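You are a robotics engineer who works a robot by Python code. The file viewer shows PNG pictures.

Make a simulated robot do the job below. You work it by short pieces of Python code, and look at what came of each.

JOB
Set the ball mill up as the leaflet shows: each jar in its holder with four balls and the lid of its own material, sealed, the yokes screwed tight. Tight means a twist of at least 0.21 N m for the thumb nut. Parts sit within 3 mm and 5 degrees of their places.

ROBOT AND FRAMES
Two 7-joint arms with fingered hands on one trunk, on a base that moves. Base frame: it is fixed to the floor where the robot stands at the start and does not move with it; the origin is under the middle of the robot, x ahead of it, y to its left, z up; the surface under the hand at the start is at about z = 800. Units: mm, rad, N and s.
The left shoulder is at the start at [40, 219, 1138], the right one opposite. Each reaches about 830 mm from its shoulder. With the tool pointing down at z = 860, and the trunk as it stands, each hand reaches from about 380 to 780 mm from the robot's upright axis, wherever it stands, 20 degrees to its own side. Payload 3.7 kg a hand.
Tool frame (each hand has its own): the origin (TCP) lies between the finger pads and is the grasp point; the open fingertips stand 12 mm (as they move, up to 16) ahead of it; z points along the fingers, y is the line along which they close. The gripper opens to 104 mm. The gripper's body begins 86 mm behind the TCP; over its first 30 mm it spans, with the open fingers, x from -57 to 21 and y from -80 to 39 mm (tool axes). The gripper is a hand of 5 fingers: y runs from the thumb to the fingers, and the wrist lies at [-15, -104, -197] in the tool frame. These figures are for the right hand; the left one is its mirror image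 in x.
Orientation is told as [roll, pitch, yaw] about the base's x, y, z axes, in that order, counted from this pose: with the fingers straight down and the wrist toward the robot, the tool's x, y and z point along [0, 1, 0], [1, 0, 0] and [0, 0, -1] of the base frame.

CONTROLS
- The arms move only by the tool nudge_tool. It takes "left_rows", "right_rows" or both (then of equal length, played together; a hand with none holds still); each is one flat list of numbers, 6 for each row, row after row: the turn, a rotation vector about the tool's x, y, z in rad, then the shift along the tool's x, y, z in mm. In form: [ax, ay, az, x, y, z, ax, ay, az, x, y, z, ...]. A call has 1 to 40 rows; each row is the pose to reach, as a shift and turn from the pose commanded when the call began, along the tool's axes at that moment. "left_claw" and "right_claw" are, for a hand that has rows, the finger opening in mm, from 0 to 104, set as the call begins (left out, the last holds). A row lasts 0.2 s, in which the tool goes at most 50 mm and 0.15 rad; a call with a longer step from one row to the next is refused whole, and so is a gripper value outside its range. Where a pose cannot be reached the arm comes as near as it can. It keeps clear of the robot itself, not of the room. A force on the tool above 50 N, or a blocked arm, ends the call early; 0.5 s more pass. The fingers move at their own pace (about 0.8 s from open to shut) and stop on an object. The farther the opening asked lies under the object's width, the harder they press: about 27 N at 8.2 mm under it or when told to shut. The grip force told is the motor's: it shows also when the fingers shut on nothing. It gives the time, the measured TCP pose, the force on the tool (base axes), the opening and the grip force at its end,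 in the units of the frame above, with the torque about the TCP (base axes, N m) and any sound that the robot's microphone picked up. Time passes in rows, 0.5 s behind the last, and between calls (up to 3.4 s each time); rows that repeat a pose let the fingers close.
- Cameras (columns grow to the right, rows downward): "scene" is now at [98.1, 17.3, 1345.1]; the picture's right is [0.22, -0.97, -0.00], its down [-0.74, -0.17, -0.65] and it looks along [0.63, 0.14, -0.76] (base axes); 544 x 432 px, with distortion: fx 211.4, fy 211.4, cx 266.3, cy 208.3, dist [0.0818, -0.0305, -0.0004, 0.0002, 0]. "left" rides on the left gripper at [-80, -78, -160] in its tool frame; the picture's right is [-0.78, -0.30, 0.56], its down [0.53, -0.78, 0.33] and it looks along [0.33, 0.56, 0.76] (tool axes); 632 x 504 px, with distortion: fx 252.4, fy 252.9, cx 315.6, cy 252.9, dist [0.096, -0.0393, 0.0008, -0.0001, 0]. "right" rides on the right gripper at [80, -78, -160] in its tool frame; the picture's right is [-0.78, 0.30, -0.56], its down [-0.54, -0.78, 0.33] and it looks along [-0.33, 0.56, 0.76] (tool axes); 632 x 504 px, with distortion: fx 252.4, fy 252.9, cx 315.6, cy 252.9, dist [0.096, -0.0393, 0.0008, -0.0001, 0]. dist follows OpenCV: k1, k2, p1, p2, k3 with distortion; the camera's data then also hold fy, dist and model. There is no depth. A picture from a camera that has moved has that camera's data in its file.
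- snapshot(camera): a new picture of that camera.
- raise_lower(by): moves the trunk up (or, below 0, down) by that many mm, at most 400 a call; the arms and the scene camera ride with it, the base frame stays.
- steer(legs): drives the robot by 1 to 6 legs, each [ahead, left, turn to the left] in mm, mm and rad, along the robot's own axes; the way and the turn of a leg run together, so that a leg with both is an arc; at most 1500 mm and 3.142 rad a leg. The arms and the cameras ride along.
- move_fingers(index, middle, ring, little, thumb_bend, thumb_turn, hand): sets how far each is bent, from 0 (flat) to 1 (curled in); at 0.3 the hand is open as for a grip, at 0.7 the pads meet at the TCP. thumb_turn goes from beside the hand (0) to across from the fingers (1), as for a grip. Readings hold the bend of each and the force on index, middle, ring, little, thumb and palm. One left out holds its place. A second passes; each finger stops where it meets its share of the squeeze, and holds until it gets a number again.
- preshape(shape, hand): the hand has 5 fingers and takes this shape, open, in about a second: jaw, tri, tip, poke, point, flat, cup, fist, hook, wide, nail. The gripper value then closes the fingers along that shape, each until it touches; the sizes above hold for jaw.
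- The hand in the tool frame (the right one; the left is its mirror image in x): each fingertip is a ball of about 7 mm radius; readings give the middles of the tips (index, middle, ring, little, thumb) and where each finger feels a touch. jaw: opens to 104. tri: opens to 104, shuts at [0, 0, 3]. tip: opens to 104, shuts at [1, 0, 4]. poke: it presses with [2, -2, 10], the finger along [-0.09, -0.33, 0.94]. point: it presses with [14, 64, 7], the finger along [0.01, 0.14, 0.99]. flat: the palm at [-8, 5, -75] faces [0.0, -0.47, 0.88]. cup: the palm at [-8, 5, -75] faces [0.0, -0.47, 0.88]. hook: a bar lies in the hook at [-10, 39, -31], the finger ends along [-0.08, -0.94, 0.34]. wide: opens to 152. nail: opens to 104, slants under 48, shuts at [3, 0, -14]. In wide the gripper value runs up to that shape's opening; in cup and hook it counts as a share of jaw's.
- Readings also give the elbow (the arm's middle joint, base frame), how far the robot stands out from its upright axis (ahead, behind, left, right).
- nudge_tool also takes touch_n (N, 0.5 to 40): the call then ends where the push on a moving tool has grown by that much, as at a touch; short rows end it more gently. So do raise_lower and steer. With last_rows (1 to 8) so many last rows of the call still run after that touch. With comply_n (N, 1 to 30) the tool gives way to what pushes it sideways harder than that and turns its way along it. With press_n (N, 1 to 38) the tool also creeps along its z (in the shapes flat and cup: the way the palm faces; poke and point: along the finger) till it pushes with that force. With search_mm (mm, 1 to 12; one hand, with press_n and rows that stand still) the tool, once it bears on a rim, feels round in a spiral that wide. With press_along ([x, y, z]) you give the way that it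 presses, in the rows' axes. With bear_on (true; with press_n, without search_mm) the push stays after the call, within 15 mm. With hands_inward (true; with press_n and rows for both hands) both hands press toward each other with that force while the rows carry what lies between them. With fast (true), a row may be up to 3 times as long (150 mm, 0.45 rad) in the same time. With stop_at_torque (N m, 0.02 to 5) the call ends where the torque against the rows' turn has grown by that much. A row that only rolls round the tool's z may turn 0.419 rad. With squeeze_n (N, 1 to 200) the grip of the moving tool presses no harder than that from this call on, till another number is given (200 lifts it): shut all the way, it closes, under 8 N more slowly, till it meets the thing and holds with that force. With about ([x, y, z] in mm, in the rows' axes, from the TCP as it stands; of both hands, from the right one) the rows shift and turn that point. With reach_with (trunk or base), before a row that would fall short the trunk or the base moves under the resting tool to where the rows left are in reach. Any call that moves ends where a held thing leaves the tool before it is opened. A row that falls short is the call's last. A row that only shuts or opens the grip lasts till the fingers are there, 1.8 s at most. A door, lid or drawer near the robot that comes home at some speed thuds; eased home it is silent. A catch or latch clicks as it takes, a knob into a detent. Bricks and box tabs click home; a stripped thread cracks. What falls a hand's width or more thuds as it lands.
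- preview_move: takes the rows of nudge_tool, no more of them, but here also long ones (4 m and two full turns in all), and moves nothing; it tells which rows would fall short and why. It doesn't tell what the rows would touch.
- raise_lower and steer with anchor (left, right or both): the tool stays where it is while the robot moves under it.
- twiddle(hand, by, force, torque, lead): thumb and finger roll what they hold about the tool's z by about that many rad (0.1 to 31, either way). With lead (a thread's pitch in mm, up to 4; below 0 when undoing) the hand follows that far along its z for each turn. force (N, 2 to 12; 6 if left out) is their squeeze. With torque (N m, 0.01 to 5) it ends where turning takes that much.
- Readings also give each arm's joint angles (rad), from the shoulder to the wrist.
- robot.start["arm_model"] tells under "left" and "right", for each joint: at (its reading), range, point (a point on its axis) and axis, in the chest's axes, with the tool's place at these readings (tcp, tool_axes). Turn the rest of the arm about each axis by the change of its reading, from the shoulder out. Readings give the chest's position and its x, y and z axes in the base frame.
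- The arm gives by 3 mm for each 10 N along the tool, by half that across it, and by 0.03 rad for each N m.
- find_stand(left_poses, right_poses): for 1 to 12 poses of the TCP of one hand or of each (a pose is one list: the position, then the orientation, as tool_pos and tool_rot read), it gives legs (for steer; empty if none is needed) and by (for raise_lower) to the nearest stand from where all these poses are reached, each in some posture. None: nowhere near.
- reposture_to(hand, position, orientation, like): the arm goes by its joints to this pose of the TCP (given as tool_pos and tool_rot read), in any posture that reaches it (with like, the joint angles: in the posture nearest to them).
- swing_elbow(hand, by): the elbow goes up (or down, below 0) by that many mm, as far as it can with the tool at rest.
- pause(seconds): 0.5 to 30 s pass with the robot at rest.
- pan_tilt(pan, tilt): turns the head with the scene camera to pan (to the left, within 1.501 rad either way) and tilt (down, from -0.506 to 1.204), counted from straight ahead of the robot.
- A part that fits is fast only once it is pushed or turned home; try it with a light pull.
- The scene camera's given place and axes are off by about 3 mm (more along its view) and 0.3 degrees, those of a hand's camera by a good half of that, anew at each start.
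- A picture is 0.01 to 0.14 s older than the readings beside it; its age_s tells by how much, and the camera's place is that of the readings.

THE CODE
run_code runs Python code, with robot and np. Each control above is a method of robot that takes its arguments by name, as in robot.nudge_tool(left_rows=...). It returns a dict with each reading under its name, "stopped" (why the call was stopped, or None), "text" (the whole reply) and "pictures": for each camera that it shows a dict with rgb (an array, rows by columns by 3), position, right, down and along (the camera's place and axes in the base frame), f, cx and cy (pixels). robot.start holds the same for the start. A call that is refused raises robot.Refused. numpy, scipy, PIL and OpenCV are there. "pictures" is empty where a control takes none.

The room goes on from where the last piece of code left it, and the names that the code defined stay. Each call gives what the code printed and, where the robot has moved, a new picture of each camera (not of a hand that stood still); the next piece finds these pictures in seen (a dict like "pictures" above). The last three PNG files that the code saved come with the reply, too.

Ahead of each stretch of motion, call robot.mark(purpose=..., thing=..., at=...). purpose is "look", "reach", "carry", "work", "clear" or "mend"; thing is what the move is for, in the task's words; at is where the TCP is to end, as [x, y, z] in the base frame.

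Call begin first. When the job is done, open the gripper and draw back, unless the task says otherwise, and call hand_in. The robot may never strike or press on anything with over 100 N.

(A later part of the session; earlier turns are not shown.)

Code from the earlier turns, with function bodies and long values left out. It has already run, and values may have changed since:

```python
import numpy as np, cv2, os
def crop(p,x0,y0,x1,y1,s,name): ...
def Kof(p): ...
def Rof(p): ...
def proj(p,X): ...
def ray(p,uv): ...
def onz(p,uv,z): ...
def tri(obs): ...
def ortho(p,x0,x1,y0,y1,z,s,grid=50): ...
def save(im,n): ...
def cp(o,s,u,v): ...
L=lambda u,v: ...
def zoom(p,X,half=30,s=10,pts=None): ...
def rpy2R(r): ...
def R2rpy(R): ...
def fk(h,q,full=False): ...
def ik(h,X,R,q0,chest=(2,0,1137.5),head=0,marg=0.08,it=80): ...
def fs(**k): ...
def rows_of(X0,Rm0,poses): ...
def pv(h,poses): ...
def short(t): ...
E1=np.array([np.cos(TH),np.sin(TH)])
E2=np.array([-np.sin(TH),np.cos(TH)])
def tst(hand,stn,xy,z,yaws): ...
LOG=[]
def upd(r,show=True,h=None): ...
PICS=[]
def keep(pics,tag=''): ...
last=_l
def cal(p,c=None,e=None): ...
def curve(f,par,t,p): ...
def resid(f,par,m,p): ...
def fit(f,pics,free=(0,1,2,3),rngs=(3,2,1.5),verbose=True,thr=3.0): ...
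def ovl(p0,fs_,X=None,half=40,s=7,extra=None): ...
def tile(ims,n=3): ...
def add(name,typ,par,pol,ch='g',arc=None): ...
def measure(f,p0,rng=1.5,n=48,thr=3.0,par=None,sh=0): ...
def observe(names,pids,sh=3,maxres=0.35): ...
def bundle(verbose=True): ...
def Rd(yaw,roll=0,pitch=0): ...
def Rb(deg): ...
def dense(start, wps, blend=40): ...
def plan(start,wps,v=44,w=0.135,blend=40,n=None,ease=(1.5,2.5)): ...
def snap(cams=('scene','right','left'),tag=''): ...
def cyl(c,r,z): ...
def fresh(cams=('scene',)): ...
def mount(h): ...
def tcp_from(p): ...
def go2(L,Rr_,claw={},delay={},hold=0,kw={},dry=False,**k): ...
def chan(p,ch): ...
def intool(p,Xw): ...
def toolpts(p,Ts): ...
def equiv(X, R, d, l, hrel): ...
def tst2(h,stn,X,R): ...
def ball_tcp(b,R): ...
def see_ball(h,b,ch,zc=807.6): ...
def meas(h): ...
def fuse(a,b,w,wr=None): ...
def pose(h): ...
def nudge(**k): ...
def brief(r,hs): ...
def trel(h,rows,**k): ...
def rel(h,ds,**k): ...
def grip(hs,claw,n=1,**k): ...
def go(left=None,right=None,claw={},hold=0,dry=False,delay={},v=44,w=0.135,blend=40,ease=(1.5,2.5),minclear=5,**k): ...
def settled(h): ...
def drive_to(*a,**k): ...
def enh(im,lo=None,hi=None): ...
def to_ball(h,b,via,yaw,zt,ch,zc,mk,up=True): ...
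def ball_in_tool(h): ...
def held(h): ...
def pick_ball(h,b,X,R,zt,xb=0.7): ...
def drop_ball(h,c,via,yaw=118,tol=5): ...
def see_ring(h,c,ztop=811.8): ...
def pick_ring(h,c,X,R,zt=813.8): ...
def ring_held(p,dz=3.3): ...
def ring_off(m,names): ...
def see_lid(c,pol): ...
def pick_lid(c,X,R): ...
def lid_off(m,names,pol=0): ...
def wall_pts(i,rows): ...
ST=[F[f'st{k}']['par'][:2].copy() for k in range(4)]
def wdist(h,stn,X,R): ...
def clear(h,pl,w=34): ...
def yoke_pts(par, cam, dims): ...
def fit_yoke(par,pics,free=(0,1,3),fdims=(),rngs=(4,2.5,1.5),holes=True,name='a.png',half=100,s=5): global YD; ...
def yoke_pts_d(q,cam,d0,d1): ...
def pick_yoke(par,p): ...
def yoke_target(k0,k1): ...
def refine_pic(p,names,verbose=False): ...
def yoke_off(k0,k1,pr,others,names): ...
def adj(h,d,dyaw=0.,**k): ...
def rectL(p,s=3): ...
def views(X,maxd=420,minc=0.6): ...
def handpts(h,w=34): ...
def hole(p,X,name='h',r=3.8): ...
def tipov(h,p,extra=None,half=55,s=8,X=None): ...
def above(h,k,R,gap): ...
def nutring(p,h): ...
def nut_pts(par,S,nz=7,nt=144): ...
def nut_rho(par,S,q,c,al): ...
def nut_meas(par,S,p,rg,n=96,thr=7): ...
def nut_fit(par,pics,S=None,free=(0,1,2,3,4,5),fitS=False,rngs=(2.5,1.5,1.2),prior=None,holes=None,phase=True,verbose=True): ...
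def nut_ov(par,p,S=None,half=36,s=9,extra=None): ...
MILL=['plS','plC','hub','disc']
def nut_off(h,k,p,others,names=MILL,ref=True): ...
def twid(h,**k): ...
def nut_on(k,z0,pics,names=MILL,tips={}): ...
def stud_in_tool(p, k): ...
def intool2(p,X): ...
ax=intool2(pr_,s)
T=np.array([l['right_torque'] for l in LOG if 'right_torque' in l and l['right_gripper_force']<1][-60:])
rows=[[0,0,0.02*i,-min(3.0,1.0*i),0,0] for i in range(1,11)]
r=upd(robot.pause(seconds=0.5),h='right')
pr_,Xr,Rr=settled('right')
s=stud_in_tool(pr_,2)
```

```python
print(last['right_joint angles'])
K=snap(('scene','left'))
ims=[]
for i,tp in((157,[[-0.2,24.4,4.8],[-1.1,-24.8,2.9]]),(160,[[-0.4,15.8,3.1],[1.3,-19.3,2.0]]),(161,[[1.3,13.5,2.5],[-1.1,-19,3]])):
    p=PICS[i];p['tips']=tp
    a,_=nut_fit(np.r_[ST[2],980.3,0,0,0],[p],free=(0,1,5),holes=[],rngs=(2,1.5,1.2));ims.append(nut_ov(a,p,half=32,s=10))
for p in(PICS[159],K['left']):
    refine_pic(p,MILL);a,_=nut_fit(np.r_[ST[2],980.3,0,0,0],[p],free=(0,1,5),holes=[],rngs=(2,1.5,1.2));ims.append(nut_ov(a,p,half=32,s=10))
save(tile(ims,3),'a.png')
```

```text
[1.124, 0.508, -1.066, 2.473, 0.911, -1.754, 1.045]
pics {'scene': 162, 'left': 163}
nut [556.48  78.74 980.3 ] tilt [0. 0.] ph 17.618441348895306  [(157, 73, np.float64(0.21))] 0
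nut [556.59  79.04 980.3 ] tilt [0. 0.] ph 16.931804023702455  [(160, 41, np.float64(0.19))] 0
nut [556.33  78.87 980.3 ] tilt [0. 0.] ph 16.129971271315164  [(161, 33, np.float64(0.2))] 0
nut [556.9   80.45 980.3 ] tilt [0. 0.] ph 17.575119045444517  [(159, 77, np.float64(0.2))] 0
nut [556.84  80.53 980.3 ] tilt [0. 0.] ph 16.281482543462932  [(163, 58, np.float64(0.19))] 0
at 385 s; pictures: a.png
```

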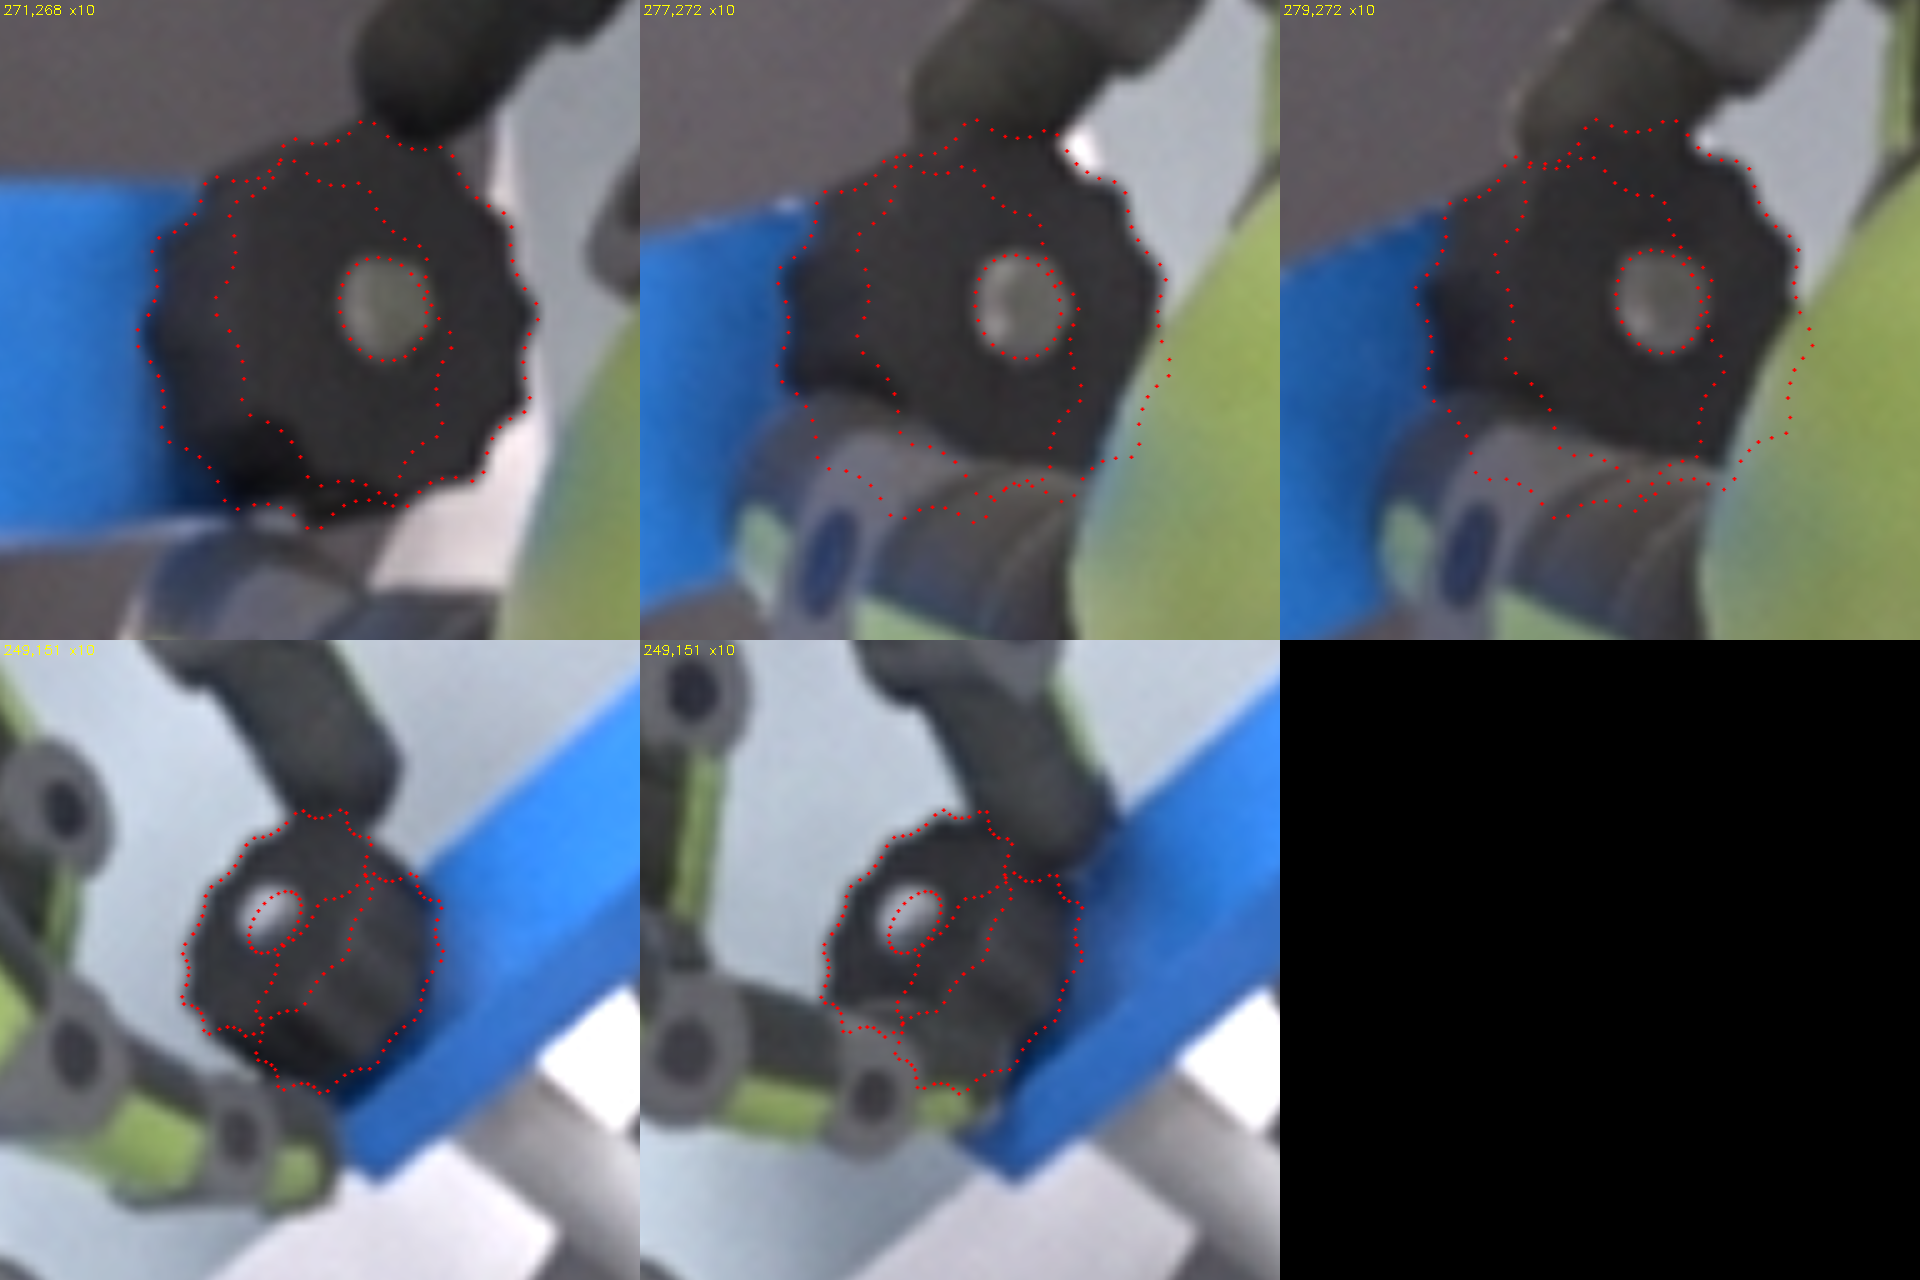

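```python
grip(['right'],40)
X,R=pose('right');print(X,meas('right')[0])
Rr_=Rb(105)
tgt=np.r_[ST[2],977.6]-Rr_@np.array([0.3,-1.2,0])
go(right=[(tgt,Rr_)],minclear=-30)
pr_,Xr,Rr=settled('right');refine_pic(pr_,MILL,True)
s=stud_in_tool(pr_,2);print(intool2(pr_,s),last['right_fingertips'])
```

```text
t=386.3 | right [555.7, 84.0, 976.9] [0.01, -0.001, 0.53] F[0.4, 0.3, -0.5] T[0.01, -0.01, -0.03] w=39.8 g=0.0 ff=[0.0, 0.0, 0.0, 0.0, 0.0, 0.0] 
[554.38  84.38 976.75] [555.7  84.  976.9]
rows 11 {'right': {'leaf': (314, 0, 2), 'wall': (358, 10, 16), 'post': (13, 7, 11), 'mill': (88, 2, 11), 'wrist': (242, 330)}} 
t=388.9 | right [556.4, 77.2, 977.6] [0.001, 0.001, 1.644] F[-0.5, 0.7, -0.7] T[0.01, 0.04, -0.01] w=39.8 g=0.2 ff=[0.0, 0.0, 0.0, 0.1, 0.1, 0.0] 
right [ 1.92  0.63 -0.08  0.81 -0.85 -0.53] [('plS', 29, np.float64(0.17)), ('hub', 40, np.float64(0.24)), ('disc', 22, np.float64(0.09))]
top [557.05  78.41 980.2    3.94] [(164, 48, 0.17)]
[ 0.16 -0.84 -2.07] [[-0.4, 26.3, 3.7], [-7.7, -4.2, -47.2], [-25.4, -7.0, -56.1], [-36.7, -7.7, -62.0], [0.0, -28.5, 3.3]]
at 389 s; pictures: scene, right
```

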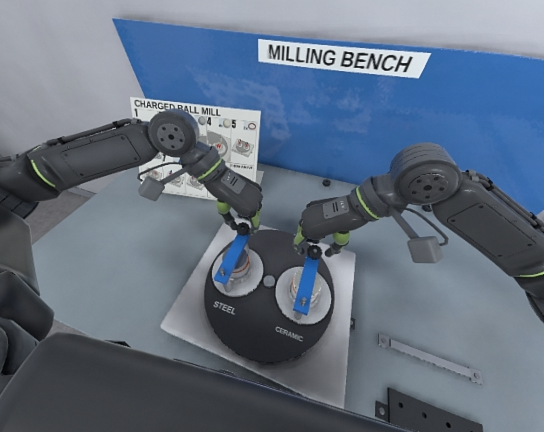

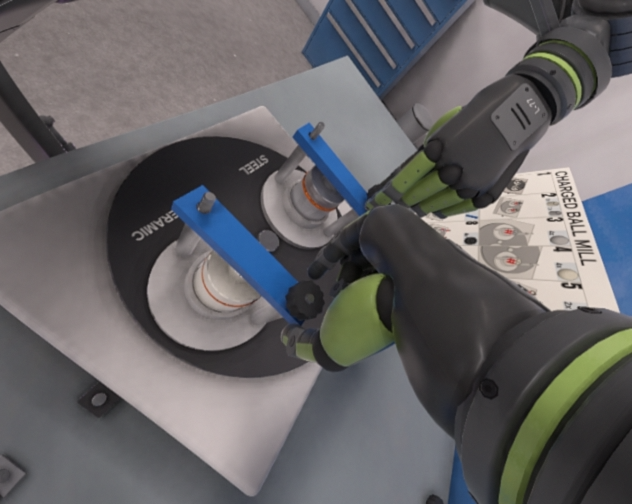

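```python
grip(['right'],0,squeeze_n=27)
print(last['right_fingertips'],last['right_touch'])
r=trel('right',[[0,0,0.03*i,0,0,0] for i in range(1,19)],stop_at_torque=0.33,about=[0.2,-0.8,0.])
print(last['right_fingertips'],last['right_touch'])
pr_,Xr,Rr=settled('right');refine_pic(pr_,MILL,True)
s=stud_in_tool(pr_,2);print(intool2(pr_,s))
ims=[]
for p,tp in((PICS[164],[[-0.4,26.3,3.7],[0,-28.5,3.3]]),(pr_,[last['right_fingertips'][0],last['right_fingertips'][4]])):
    p['tips']=tp
    a,_=nut_fit(np.r_[ST[2],980.3,0,0,0],[p],free=(0,1,5),holes=[],rngs=(2,1.5,1.2));ims.append(nut_ov(a,p,half=32,s=10))
save(tile(ims,2),'a.png')
```

```text
t=390.3 | right [558.3, 78.6, 977.7] [0.0, 0.0, 1.639] F[1.1, -0.8, 0.3] T[0.03, 0.02, -0.12] w=24.5 g=19.8 ff=[15.4, 0.0, 0.0, 0.1, 18.3, 0.1] 
[[6.0, 16.3, 3.7], [-7.9, -4.0, -53.7], [-25.5, -7.7, -60.5], [-36.2, -6.9, -67.0], [0.6, -19.6, 3.4]] [[4.2, 14.3, 4.0], None, None, None, [0.9, -15.1, 3.7]]
t=395.6 STOP[stopped in row 13 (right hand): the torque grew by the amount asked; the commanded pose is now the measured on] | right [551.3, 80.7, 977.0] [0.002, -0.009, 1.301] F[-5.2, -1.0, 0.4] T[0.0, 0.05, 0.25] w=20.6 g=27.3 ff=[25.0, 0.1, 0.1, 0.0, 22.8, 0.1] 
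[[1.9, 15.4, 3.4], [-7.4, -3.1, -58.3], [-25.3, -5.0, -66.0], [-36.9, -4.8, -70.0], [-0.2, -18.4, 2.5]] [[0.2, 11.8, 2.8], None, None, None, [0.2, -13.4, 1.4]]
right [ 1.32 -1.36  0.91  0.37 -0.18 -0.19] [('plS', 33, np.float64(0.27)), ('plC', 26, np.float64(0.12)), ('hub', 48, np.float64(0.32)), ('disc', 26, np.float64(0.16))]
top [556.89  78.56 980.2    4.22] [(165, 48, 0.1)]
[-6.39 -0.86 -3.35]
nut [556.72  78.14 980.3 ] tilt [0. 0.] ph 16.63467626258065  [(164, 73, np.float64(0.28))] 0
nut [556.39  78.4  980.3 ] tilt [0. 0.] ph 15.316931090440105  [(165, 36, np.float64(0.15))] 0
at 396 s; pictures: scene, right, a.png
```

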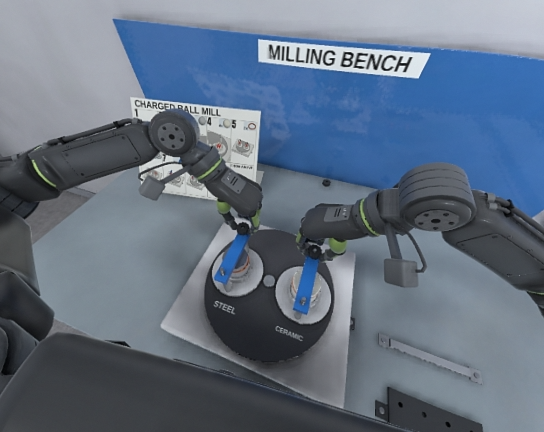

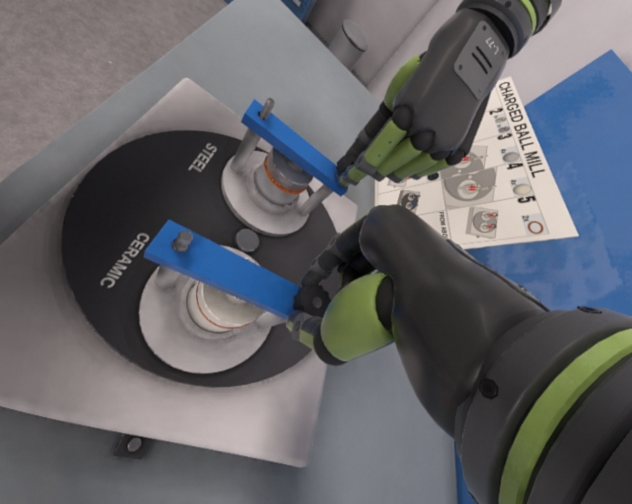

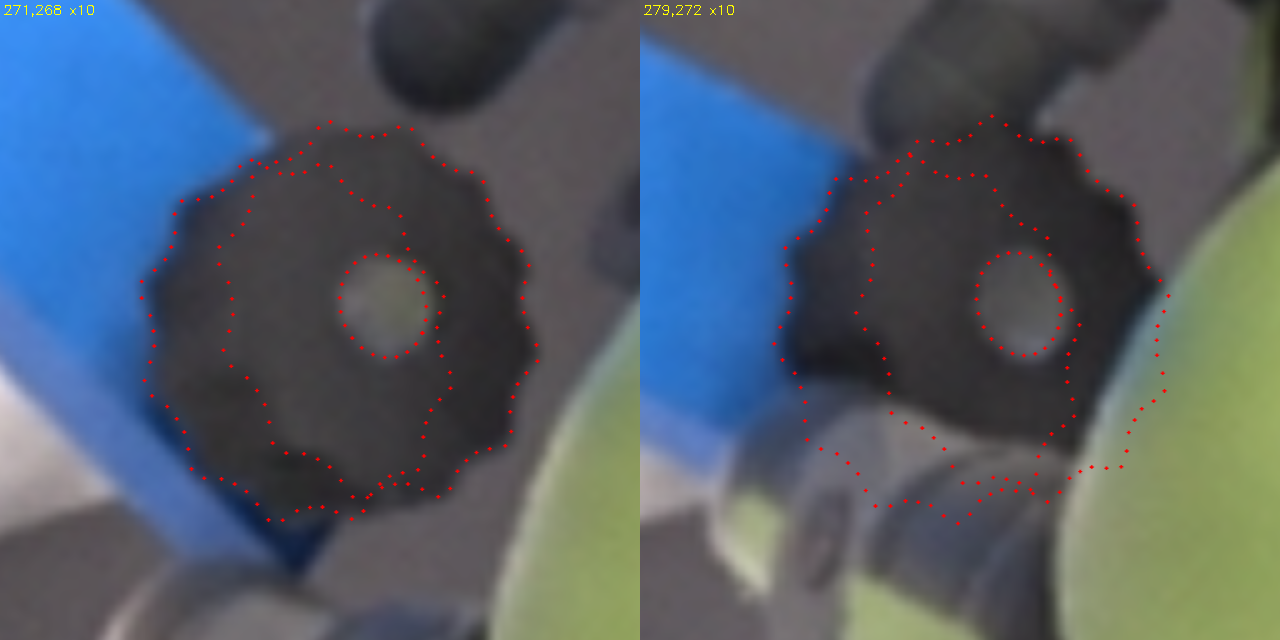

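```python
robot.mark(purpose='clear',thing='thumb nut for the ceramic yoke, far stud',at=[552,80,977])
grip(['right'],46)
robot.mark(purpose='work',thing='thumb nut for the steel yoke, far stud',at=[586,234,978])
r=twid('left',by=25,lead=1.5,torque=0.3,force=6)
pl_,Xl,Rl=settled('left');K=snap(('scene','right'))
a,ims=nut_on(0,981,[pl_,K['right'],K['scene']]);save(tile(ims,3),'a.png');print(intool2(pl_,a[:3]))
```

```text
t=397.5 | right [551.5, 80.4, 977.1] [0.006, -0.008, 1.303] F[0.2, -0.3, -0.9] T[-0.01, -0.01, -0.01] w=46.5 g=0.1 ff=[0.0, 0.0, 0.1, 0.1, 0.0, 0.1] 
t=456.8 stopped=None
 left: [585.1, 234.2, 980.0] [0.001, -0.002, -1.761] F[0.9, 0.2, -0.1] T[0.0, 0.01, -0.01] w=26.1 g=0.1 ff=[0.1, 0.0, 0.0, 0.1, 0.8, 0.0] ['fingers rolled: 19.967', 'strokes: 30']
[[-9.2, 21.0, 4.4], [7.9, -3.6, -52.2], [25.5, -6.2, -59.3], [37.1, -5.8, -65.8], [9.5, -22.9, 2.7]]
pics {'scene': 167, 'right': 168}
nut [587.72 235.76 978.72] tilt [ 0.07 -0.04] ph 28.619927253106038  [(166, 74, np.float64(0.22)), (167, 85, np.float64(0.18))] 0
[ 1.12 -1.81  1.97]
at 457 s; pictures: scene, right, left, a.png
```

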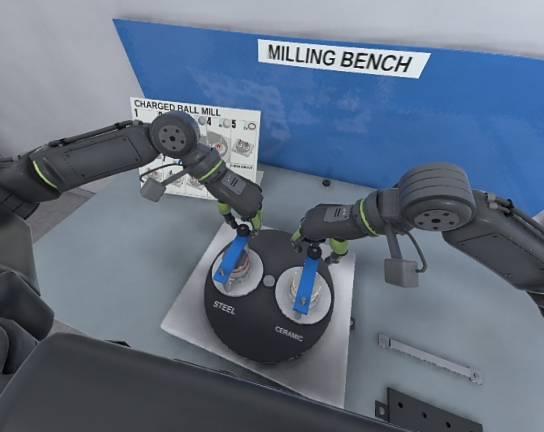

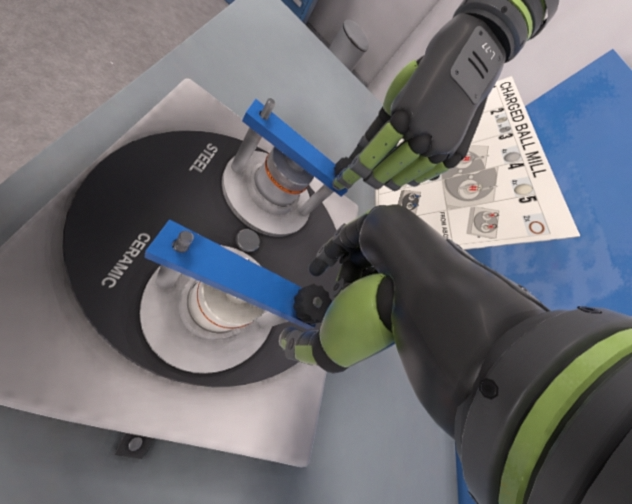

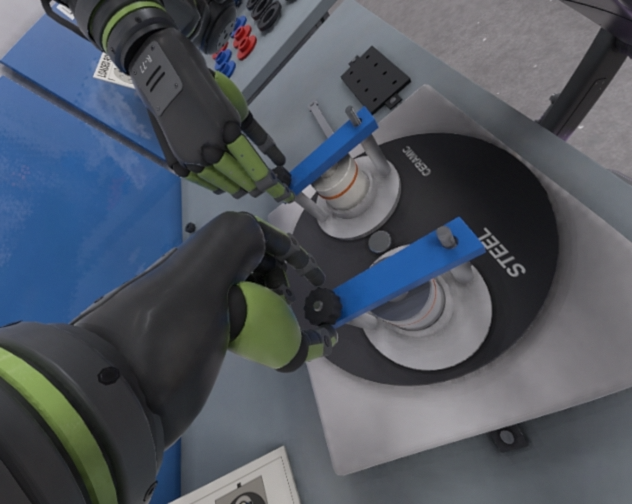

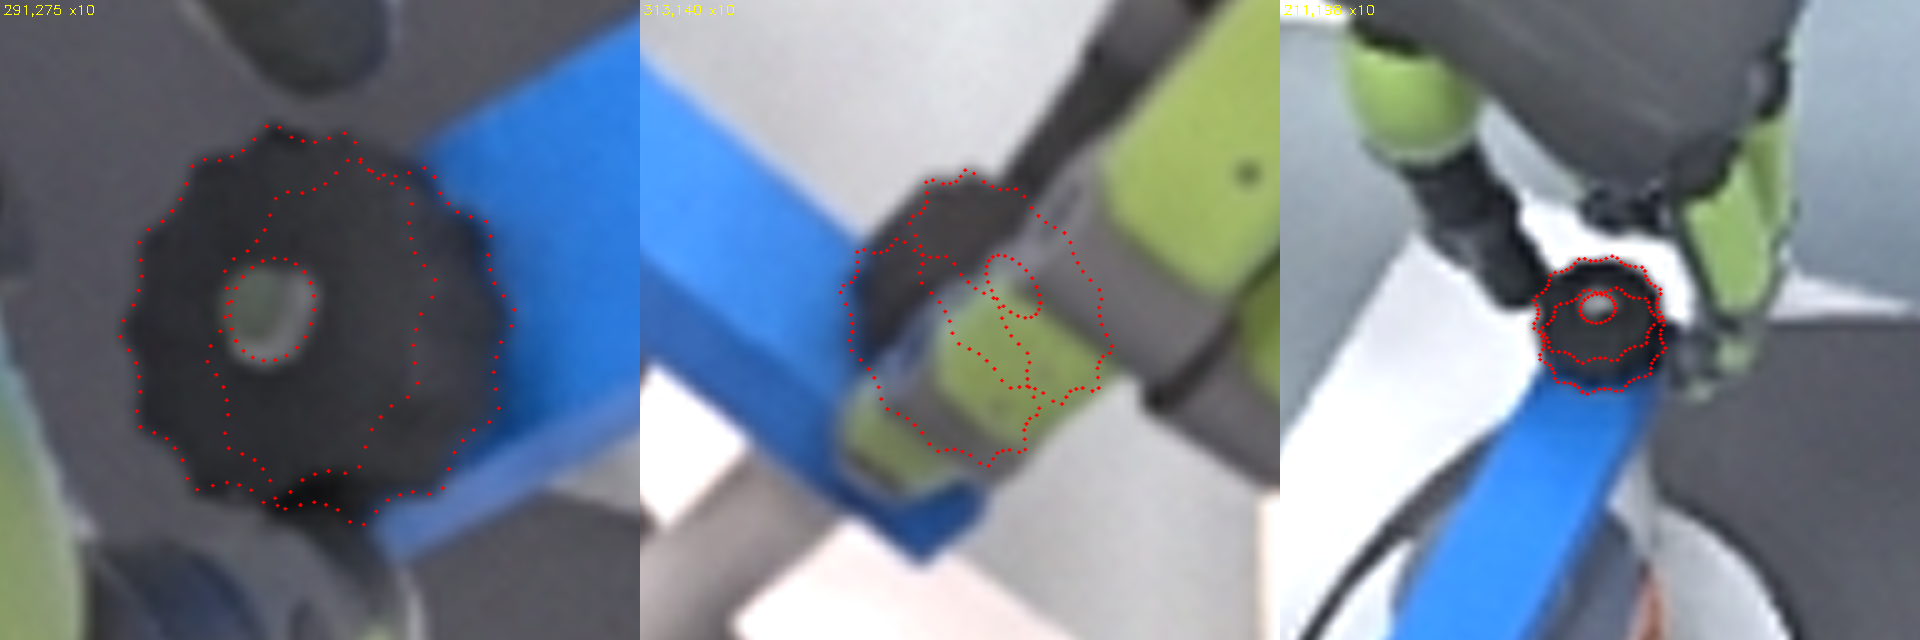

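```python
pr_=K['right'];ft=np.array(last['right_fingertips']);pr_['tips']=[ft[0],ft[4]]
pics=[pl_,pr_,K['scene']]
for k0,k1 in((0,1),(2,3)):
    c=(ST[k0]+ST[k1])/2;d=ST[k1]-ST[k0]
    par=fit_yoke(np.r_[c,962.5,np.arctan2(d[1],d[0]),0,0],pics,free=(0,1,2,3,4),rngs=(3,2,1.5,1.2),name=None)
ims=[]
for k,p in((0,pl_),(2,pr_)):
    s=stud_in_tool(p,k)
    for use in([p],[K['scene']]):
        a,_=nut_fit(np.r_[ST[k],979.5,0,0,0],use,free=(0,1,2,5),prior=lambda a:(a[:2]-ST[k])/0.15,holes=[],rngs=(2,1.5,1.2))
    ims+=[enh(zoom(cal(q),np.r_[ST[k],975.],26,12),0,150) for q in(p,K['scene'])]
ims+=[enh(zoom(cal(PICS[i]),np.r_[ST[2],975.],26,12),0,150) for i in(159,164)]
save(tile(ims,3),'a.png')
```

```text
yoke [537.95 245.83 962.31] [168.05  -0.18   0.  ] dims [127.4  25.9  10.6   4.7] n [102, 102, 99] res 0.21
yoke [507.19  89.02 962.33] [168.63  -0.12   0.  ] dims [127.4  25.9  10.6   4.7] n [98, 99, 103] res 0.17
top [587.37 236.43 980.2    4.16] [(166, 43, 0.12)]
nut [587.69 235.72 978.68] tilt [0. 0.] ph 28.499710269600115  [(166, 74, np.float64(0.2))] 0
nut [587.69 235.69 978.83] tilt [0. 0.] ph 25.369708244510328  [(167, 84, np.float64(0.17))] 0
top [556.9   78.57 980.2    4.11] [(168, 48, 0.11)]
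nut [556.96  78.89 979.37] tilt [0. 0.] ph 16.487907763487076  [(168, 67, np.float64(0.19))] 0
nut [556.95  78.83 979.75] tilt [0. 0.] ph 17.500531494127838  [(167, 88, np.float64(0.19))] 0
at 457 s; pictures: a.png
```

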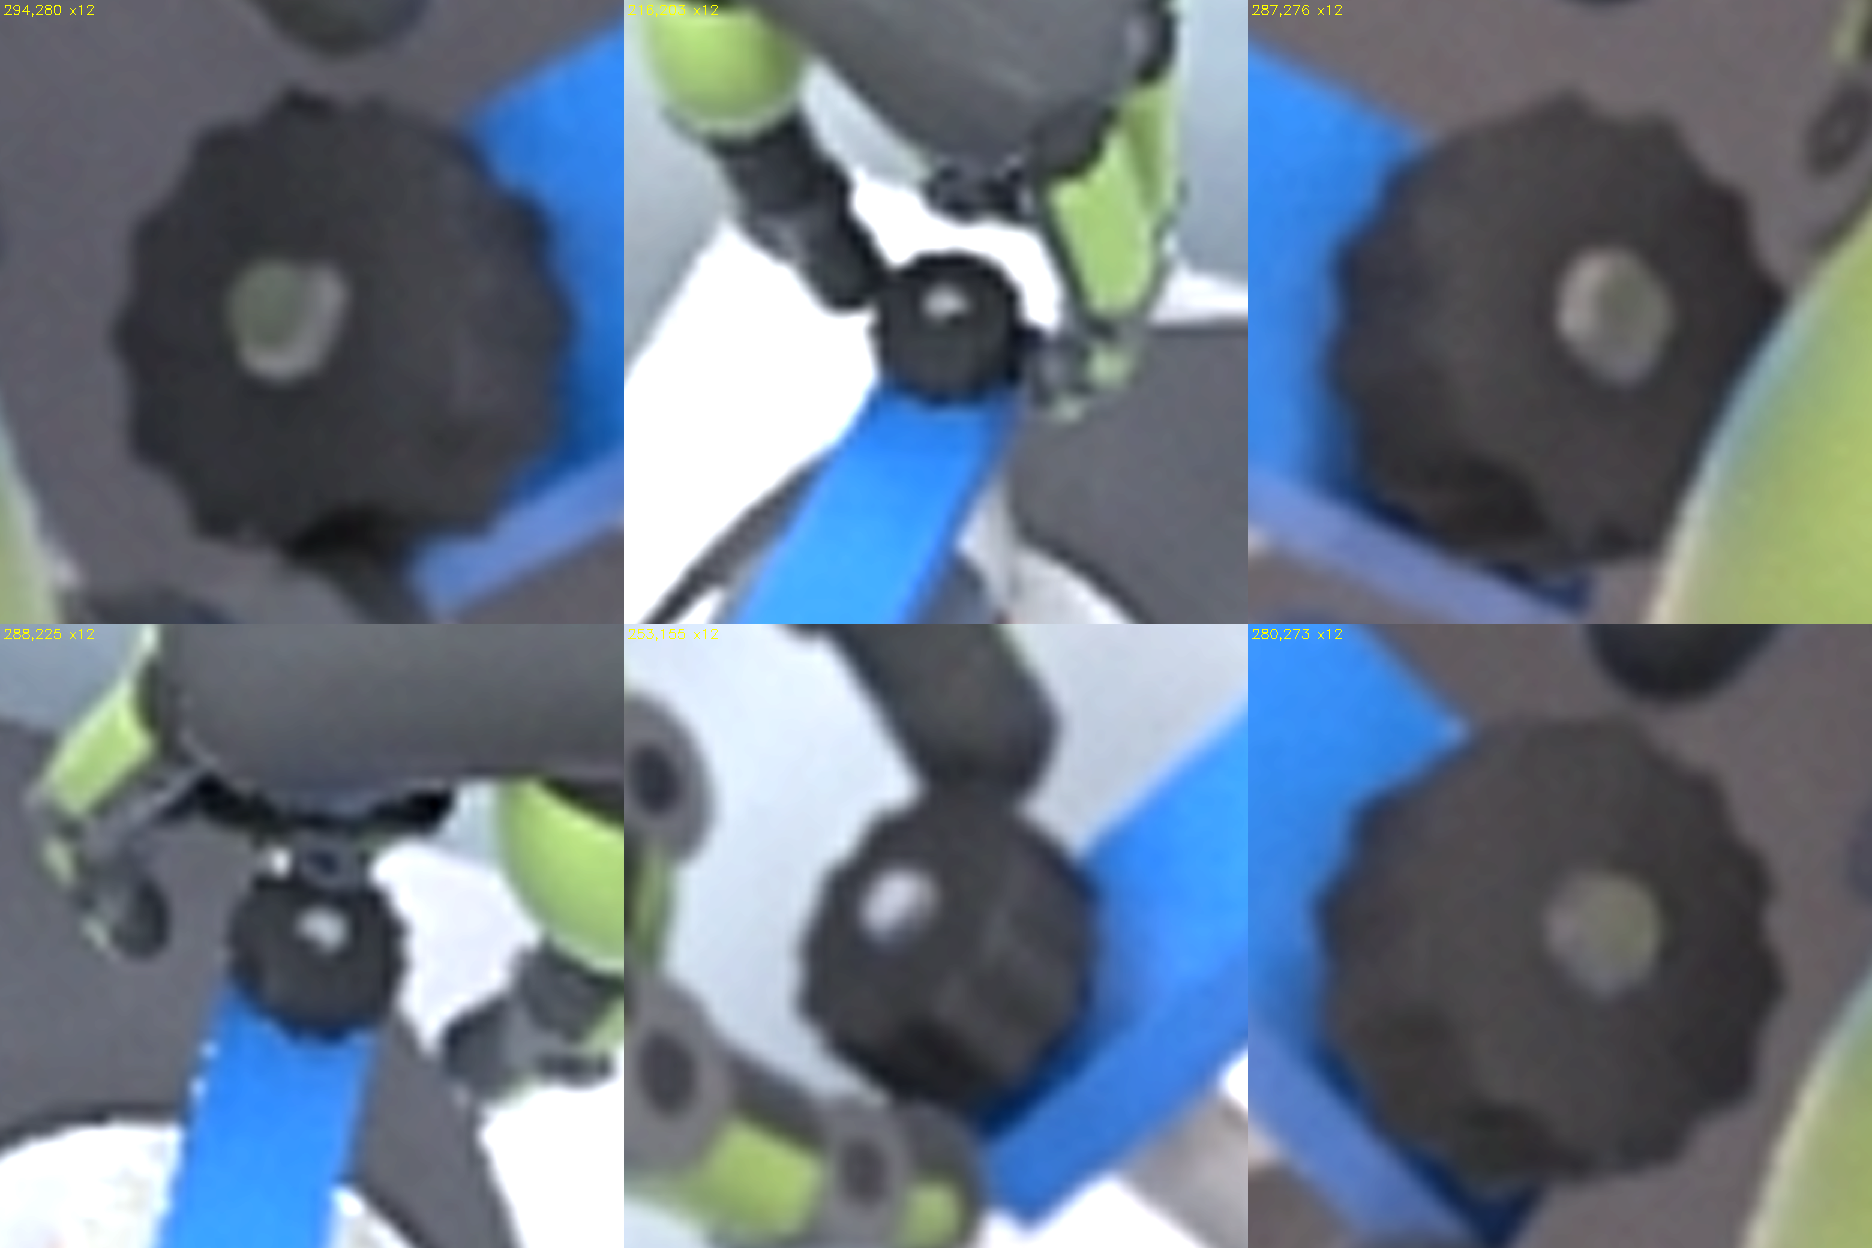

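```python
trel('left',[[0.8,-0.6,3.4]],left_claw=36.)
pl_,Xl,Rl=settled('left');refine_pic(pl_,MILL)
ax=intool2(pl_,np.r_[ST[0],978.8]);print(ax)
grip(['left'],0,n=3,squeeze_n=27)
print(last['left_fingertips'],last['left_touch'])
T0=last['left_torque'][2]
r=trel('left',[[0,0,0.035*i,0,0,0] for i in range(1,23)],stop_at_torque=float(np.clip(0.33-T0,0.15,0.42)),about=[float(ax[0]),float(ax[1]),0.])
print(last['left_fingertips'],last['left_touch'])
pl_,Xl,Rl=settled('left');K=snap(('scene','right'))
a,ims=nut_on(0,979,[pl_,K['right'],K['scene']]);save(tile(ims,3),'a.png');print(intool2(pl_,a[:3]))
```

```text
t=457.6 | left [587.0, 233.2, 976.9] [0.001, -0.002, -1.761] F[-0.2, 0.4, -0.7] T[0.04, -0.03, 0.01] w=34.3 g=0.0 ff=[0.0, 0.0, 0.0, 0.1, 0.0, 0.1] 
[ 0.57 -1.84 -1.29]
t=459.3 | left [587.2, 233.2, 976.6] [0.003, 0.0, -1.76] F[-0.4, -0.4, 0.9] T[0.02, -0.01, 0.0] w=17.8 g=27.0 ff=[27.1, 0.0, 0.1, 0.0, 26.3, 0.0] 
[[-1.0, 15.2, 3.5], [8.5, -3.4, -55.2], [24.9, -6.9, -63.4], [36.2, -6.4, -69.0], [-0.6, -20.3, 2.8]] [[-1.1, 12.2, 4.1], None, None, None, [-0.2, -16.1, 2.8]]
t=465.9 STOP[stopped in row 15 (left hand): the torque grew by the amount asked; the commanded pose is now the measured one] | left [585.2, 236.1, 977.0] [0.007, -0.008, -2.242] F[-0.8, 0.2, 0.0] T[-0.04, 0.01, 0.33] w=17.8 g=26.7 ff=[29.4, 0.1, 0.0, 0.0, 28.9, 0.0] 
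[[0.5, 15.8, 4.2], [7.8, -1.7, -57.9], [25.2, -3.7, -65.7], [36.5, -6.9, -70.3], [-0.6, -20.3, 2.8]] [[-1.3, 13.0, 3.7], None, None, None, [-0.9, -14.9, 3.0]]
pics {'scene': 171, 'right': 172}
nut [587.72 235.85 978.95] tilt [ 0.03 -0.02] ph 10.822789780005005  [(170, 44, np.float64(0.17)), (171, 55, np.float64(0.19))] 0
[ 0.47 -1.15 -1.44]
at 466 s; pictures: scene, left, a.png
```

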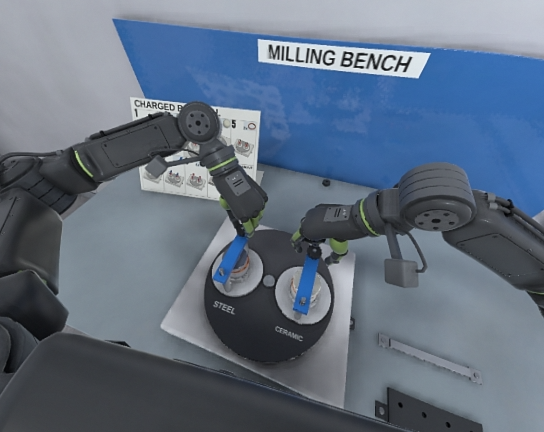

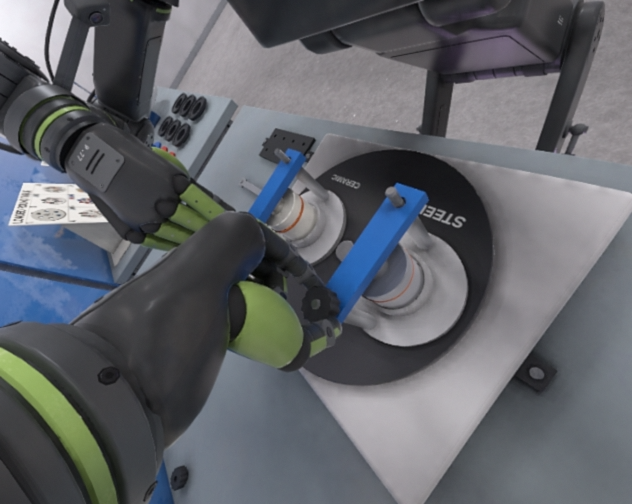

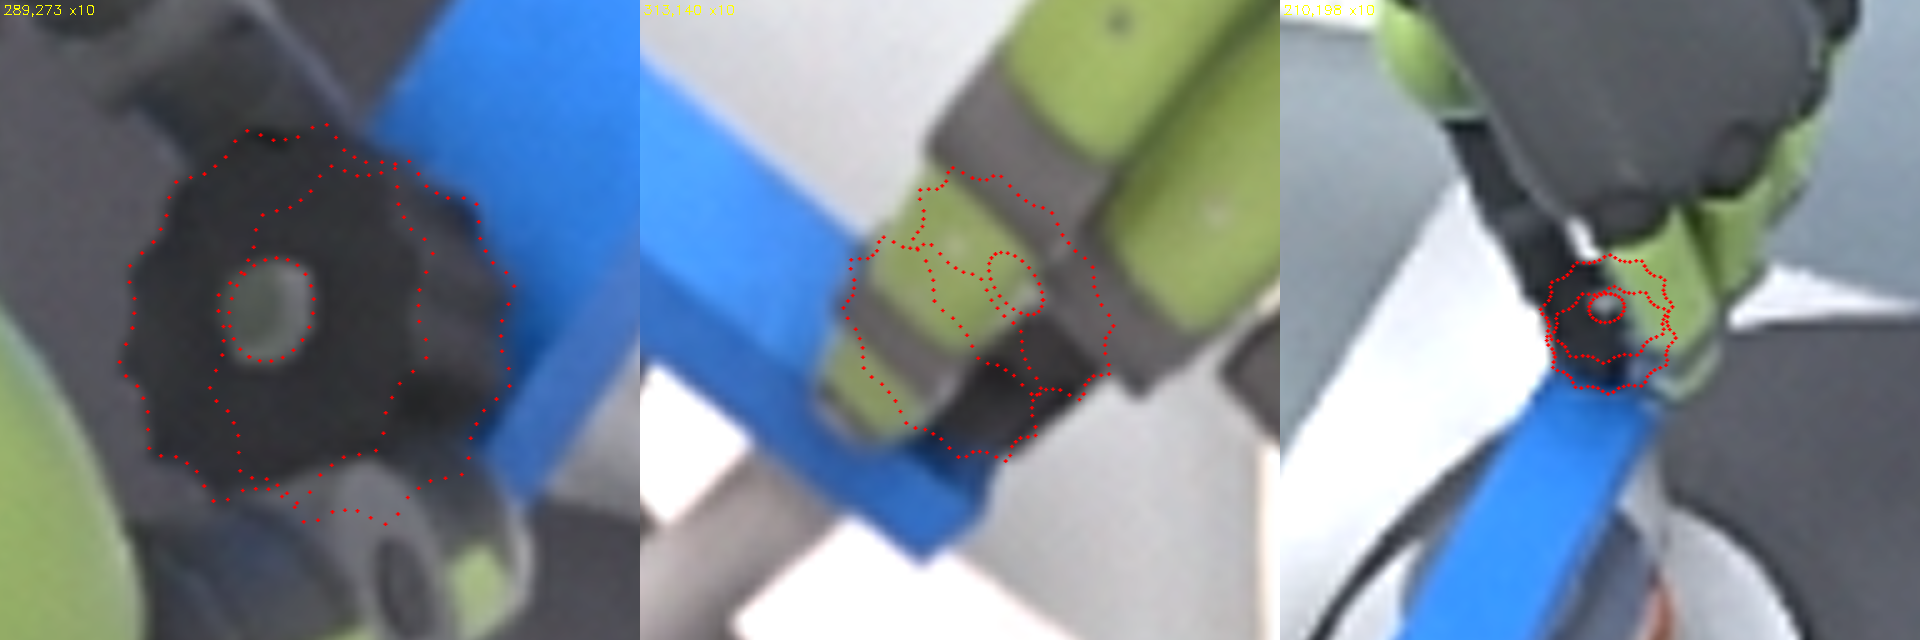

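```python
def gridov(p,hp,half=60,s=8,x=0):
    T=np.array([(x,y,z) for y in range(-60,71,10) for z in range(-100,21,10)],float)
    P=toolpts(hp,T);im=zoom(dict(cal(p)),toolpts(hp,[0,10,-30])[0],half,s,P)
    c=proj(cal(p),toolpts(hp,[0,10,-30]))[0];x0=int(round(c[0]))-half;y0=int(round(c[1]))-half
    for t,u in zip(T,proj(cal(p),P)):
        if t[2] in(20,) or t[1]==70: cv2.putText(im,str(int(t[1] if t[2]==20 else t[2])),(int((u[0]-x0+.5)*s),int((u[1]-y0+.5)*s)),0,0.45,(255,255,0),1)
    return im
ims=[gridov(PICS[171],PICS[172],45,10),gridov(PICS[159],PICS[157],90,5)]
save(tile(ims,2),'a.png')
p=PICS[139];q=cal(p)
W=np.array([977.5*np.r_[E1,0]+l*np.r_[E2,0]+[0,0,800.5] for l in np.arange(-200,260,10)])
save(tile([zoom(cal(PICS[i]),(316,252),250,2,W) for i in(134,139)],2),'b.png')
```

```text
at 466 s; pictures: a.png, b.png
```

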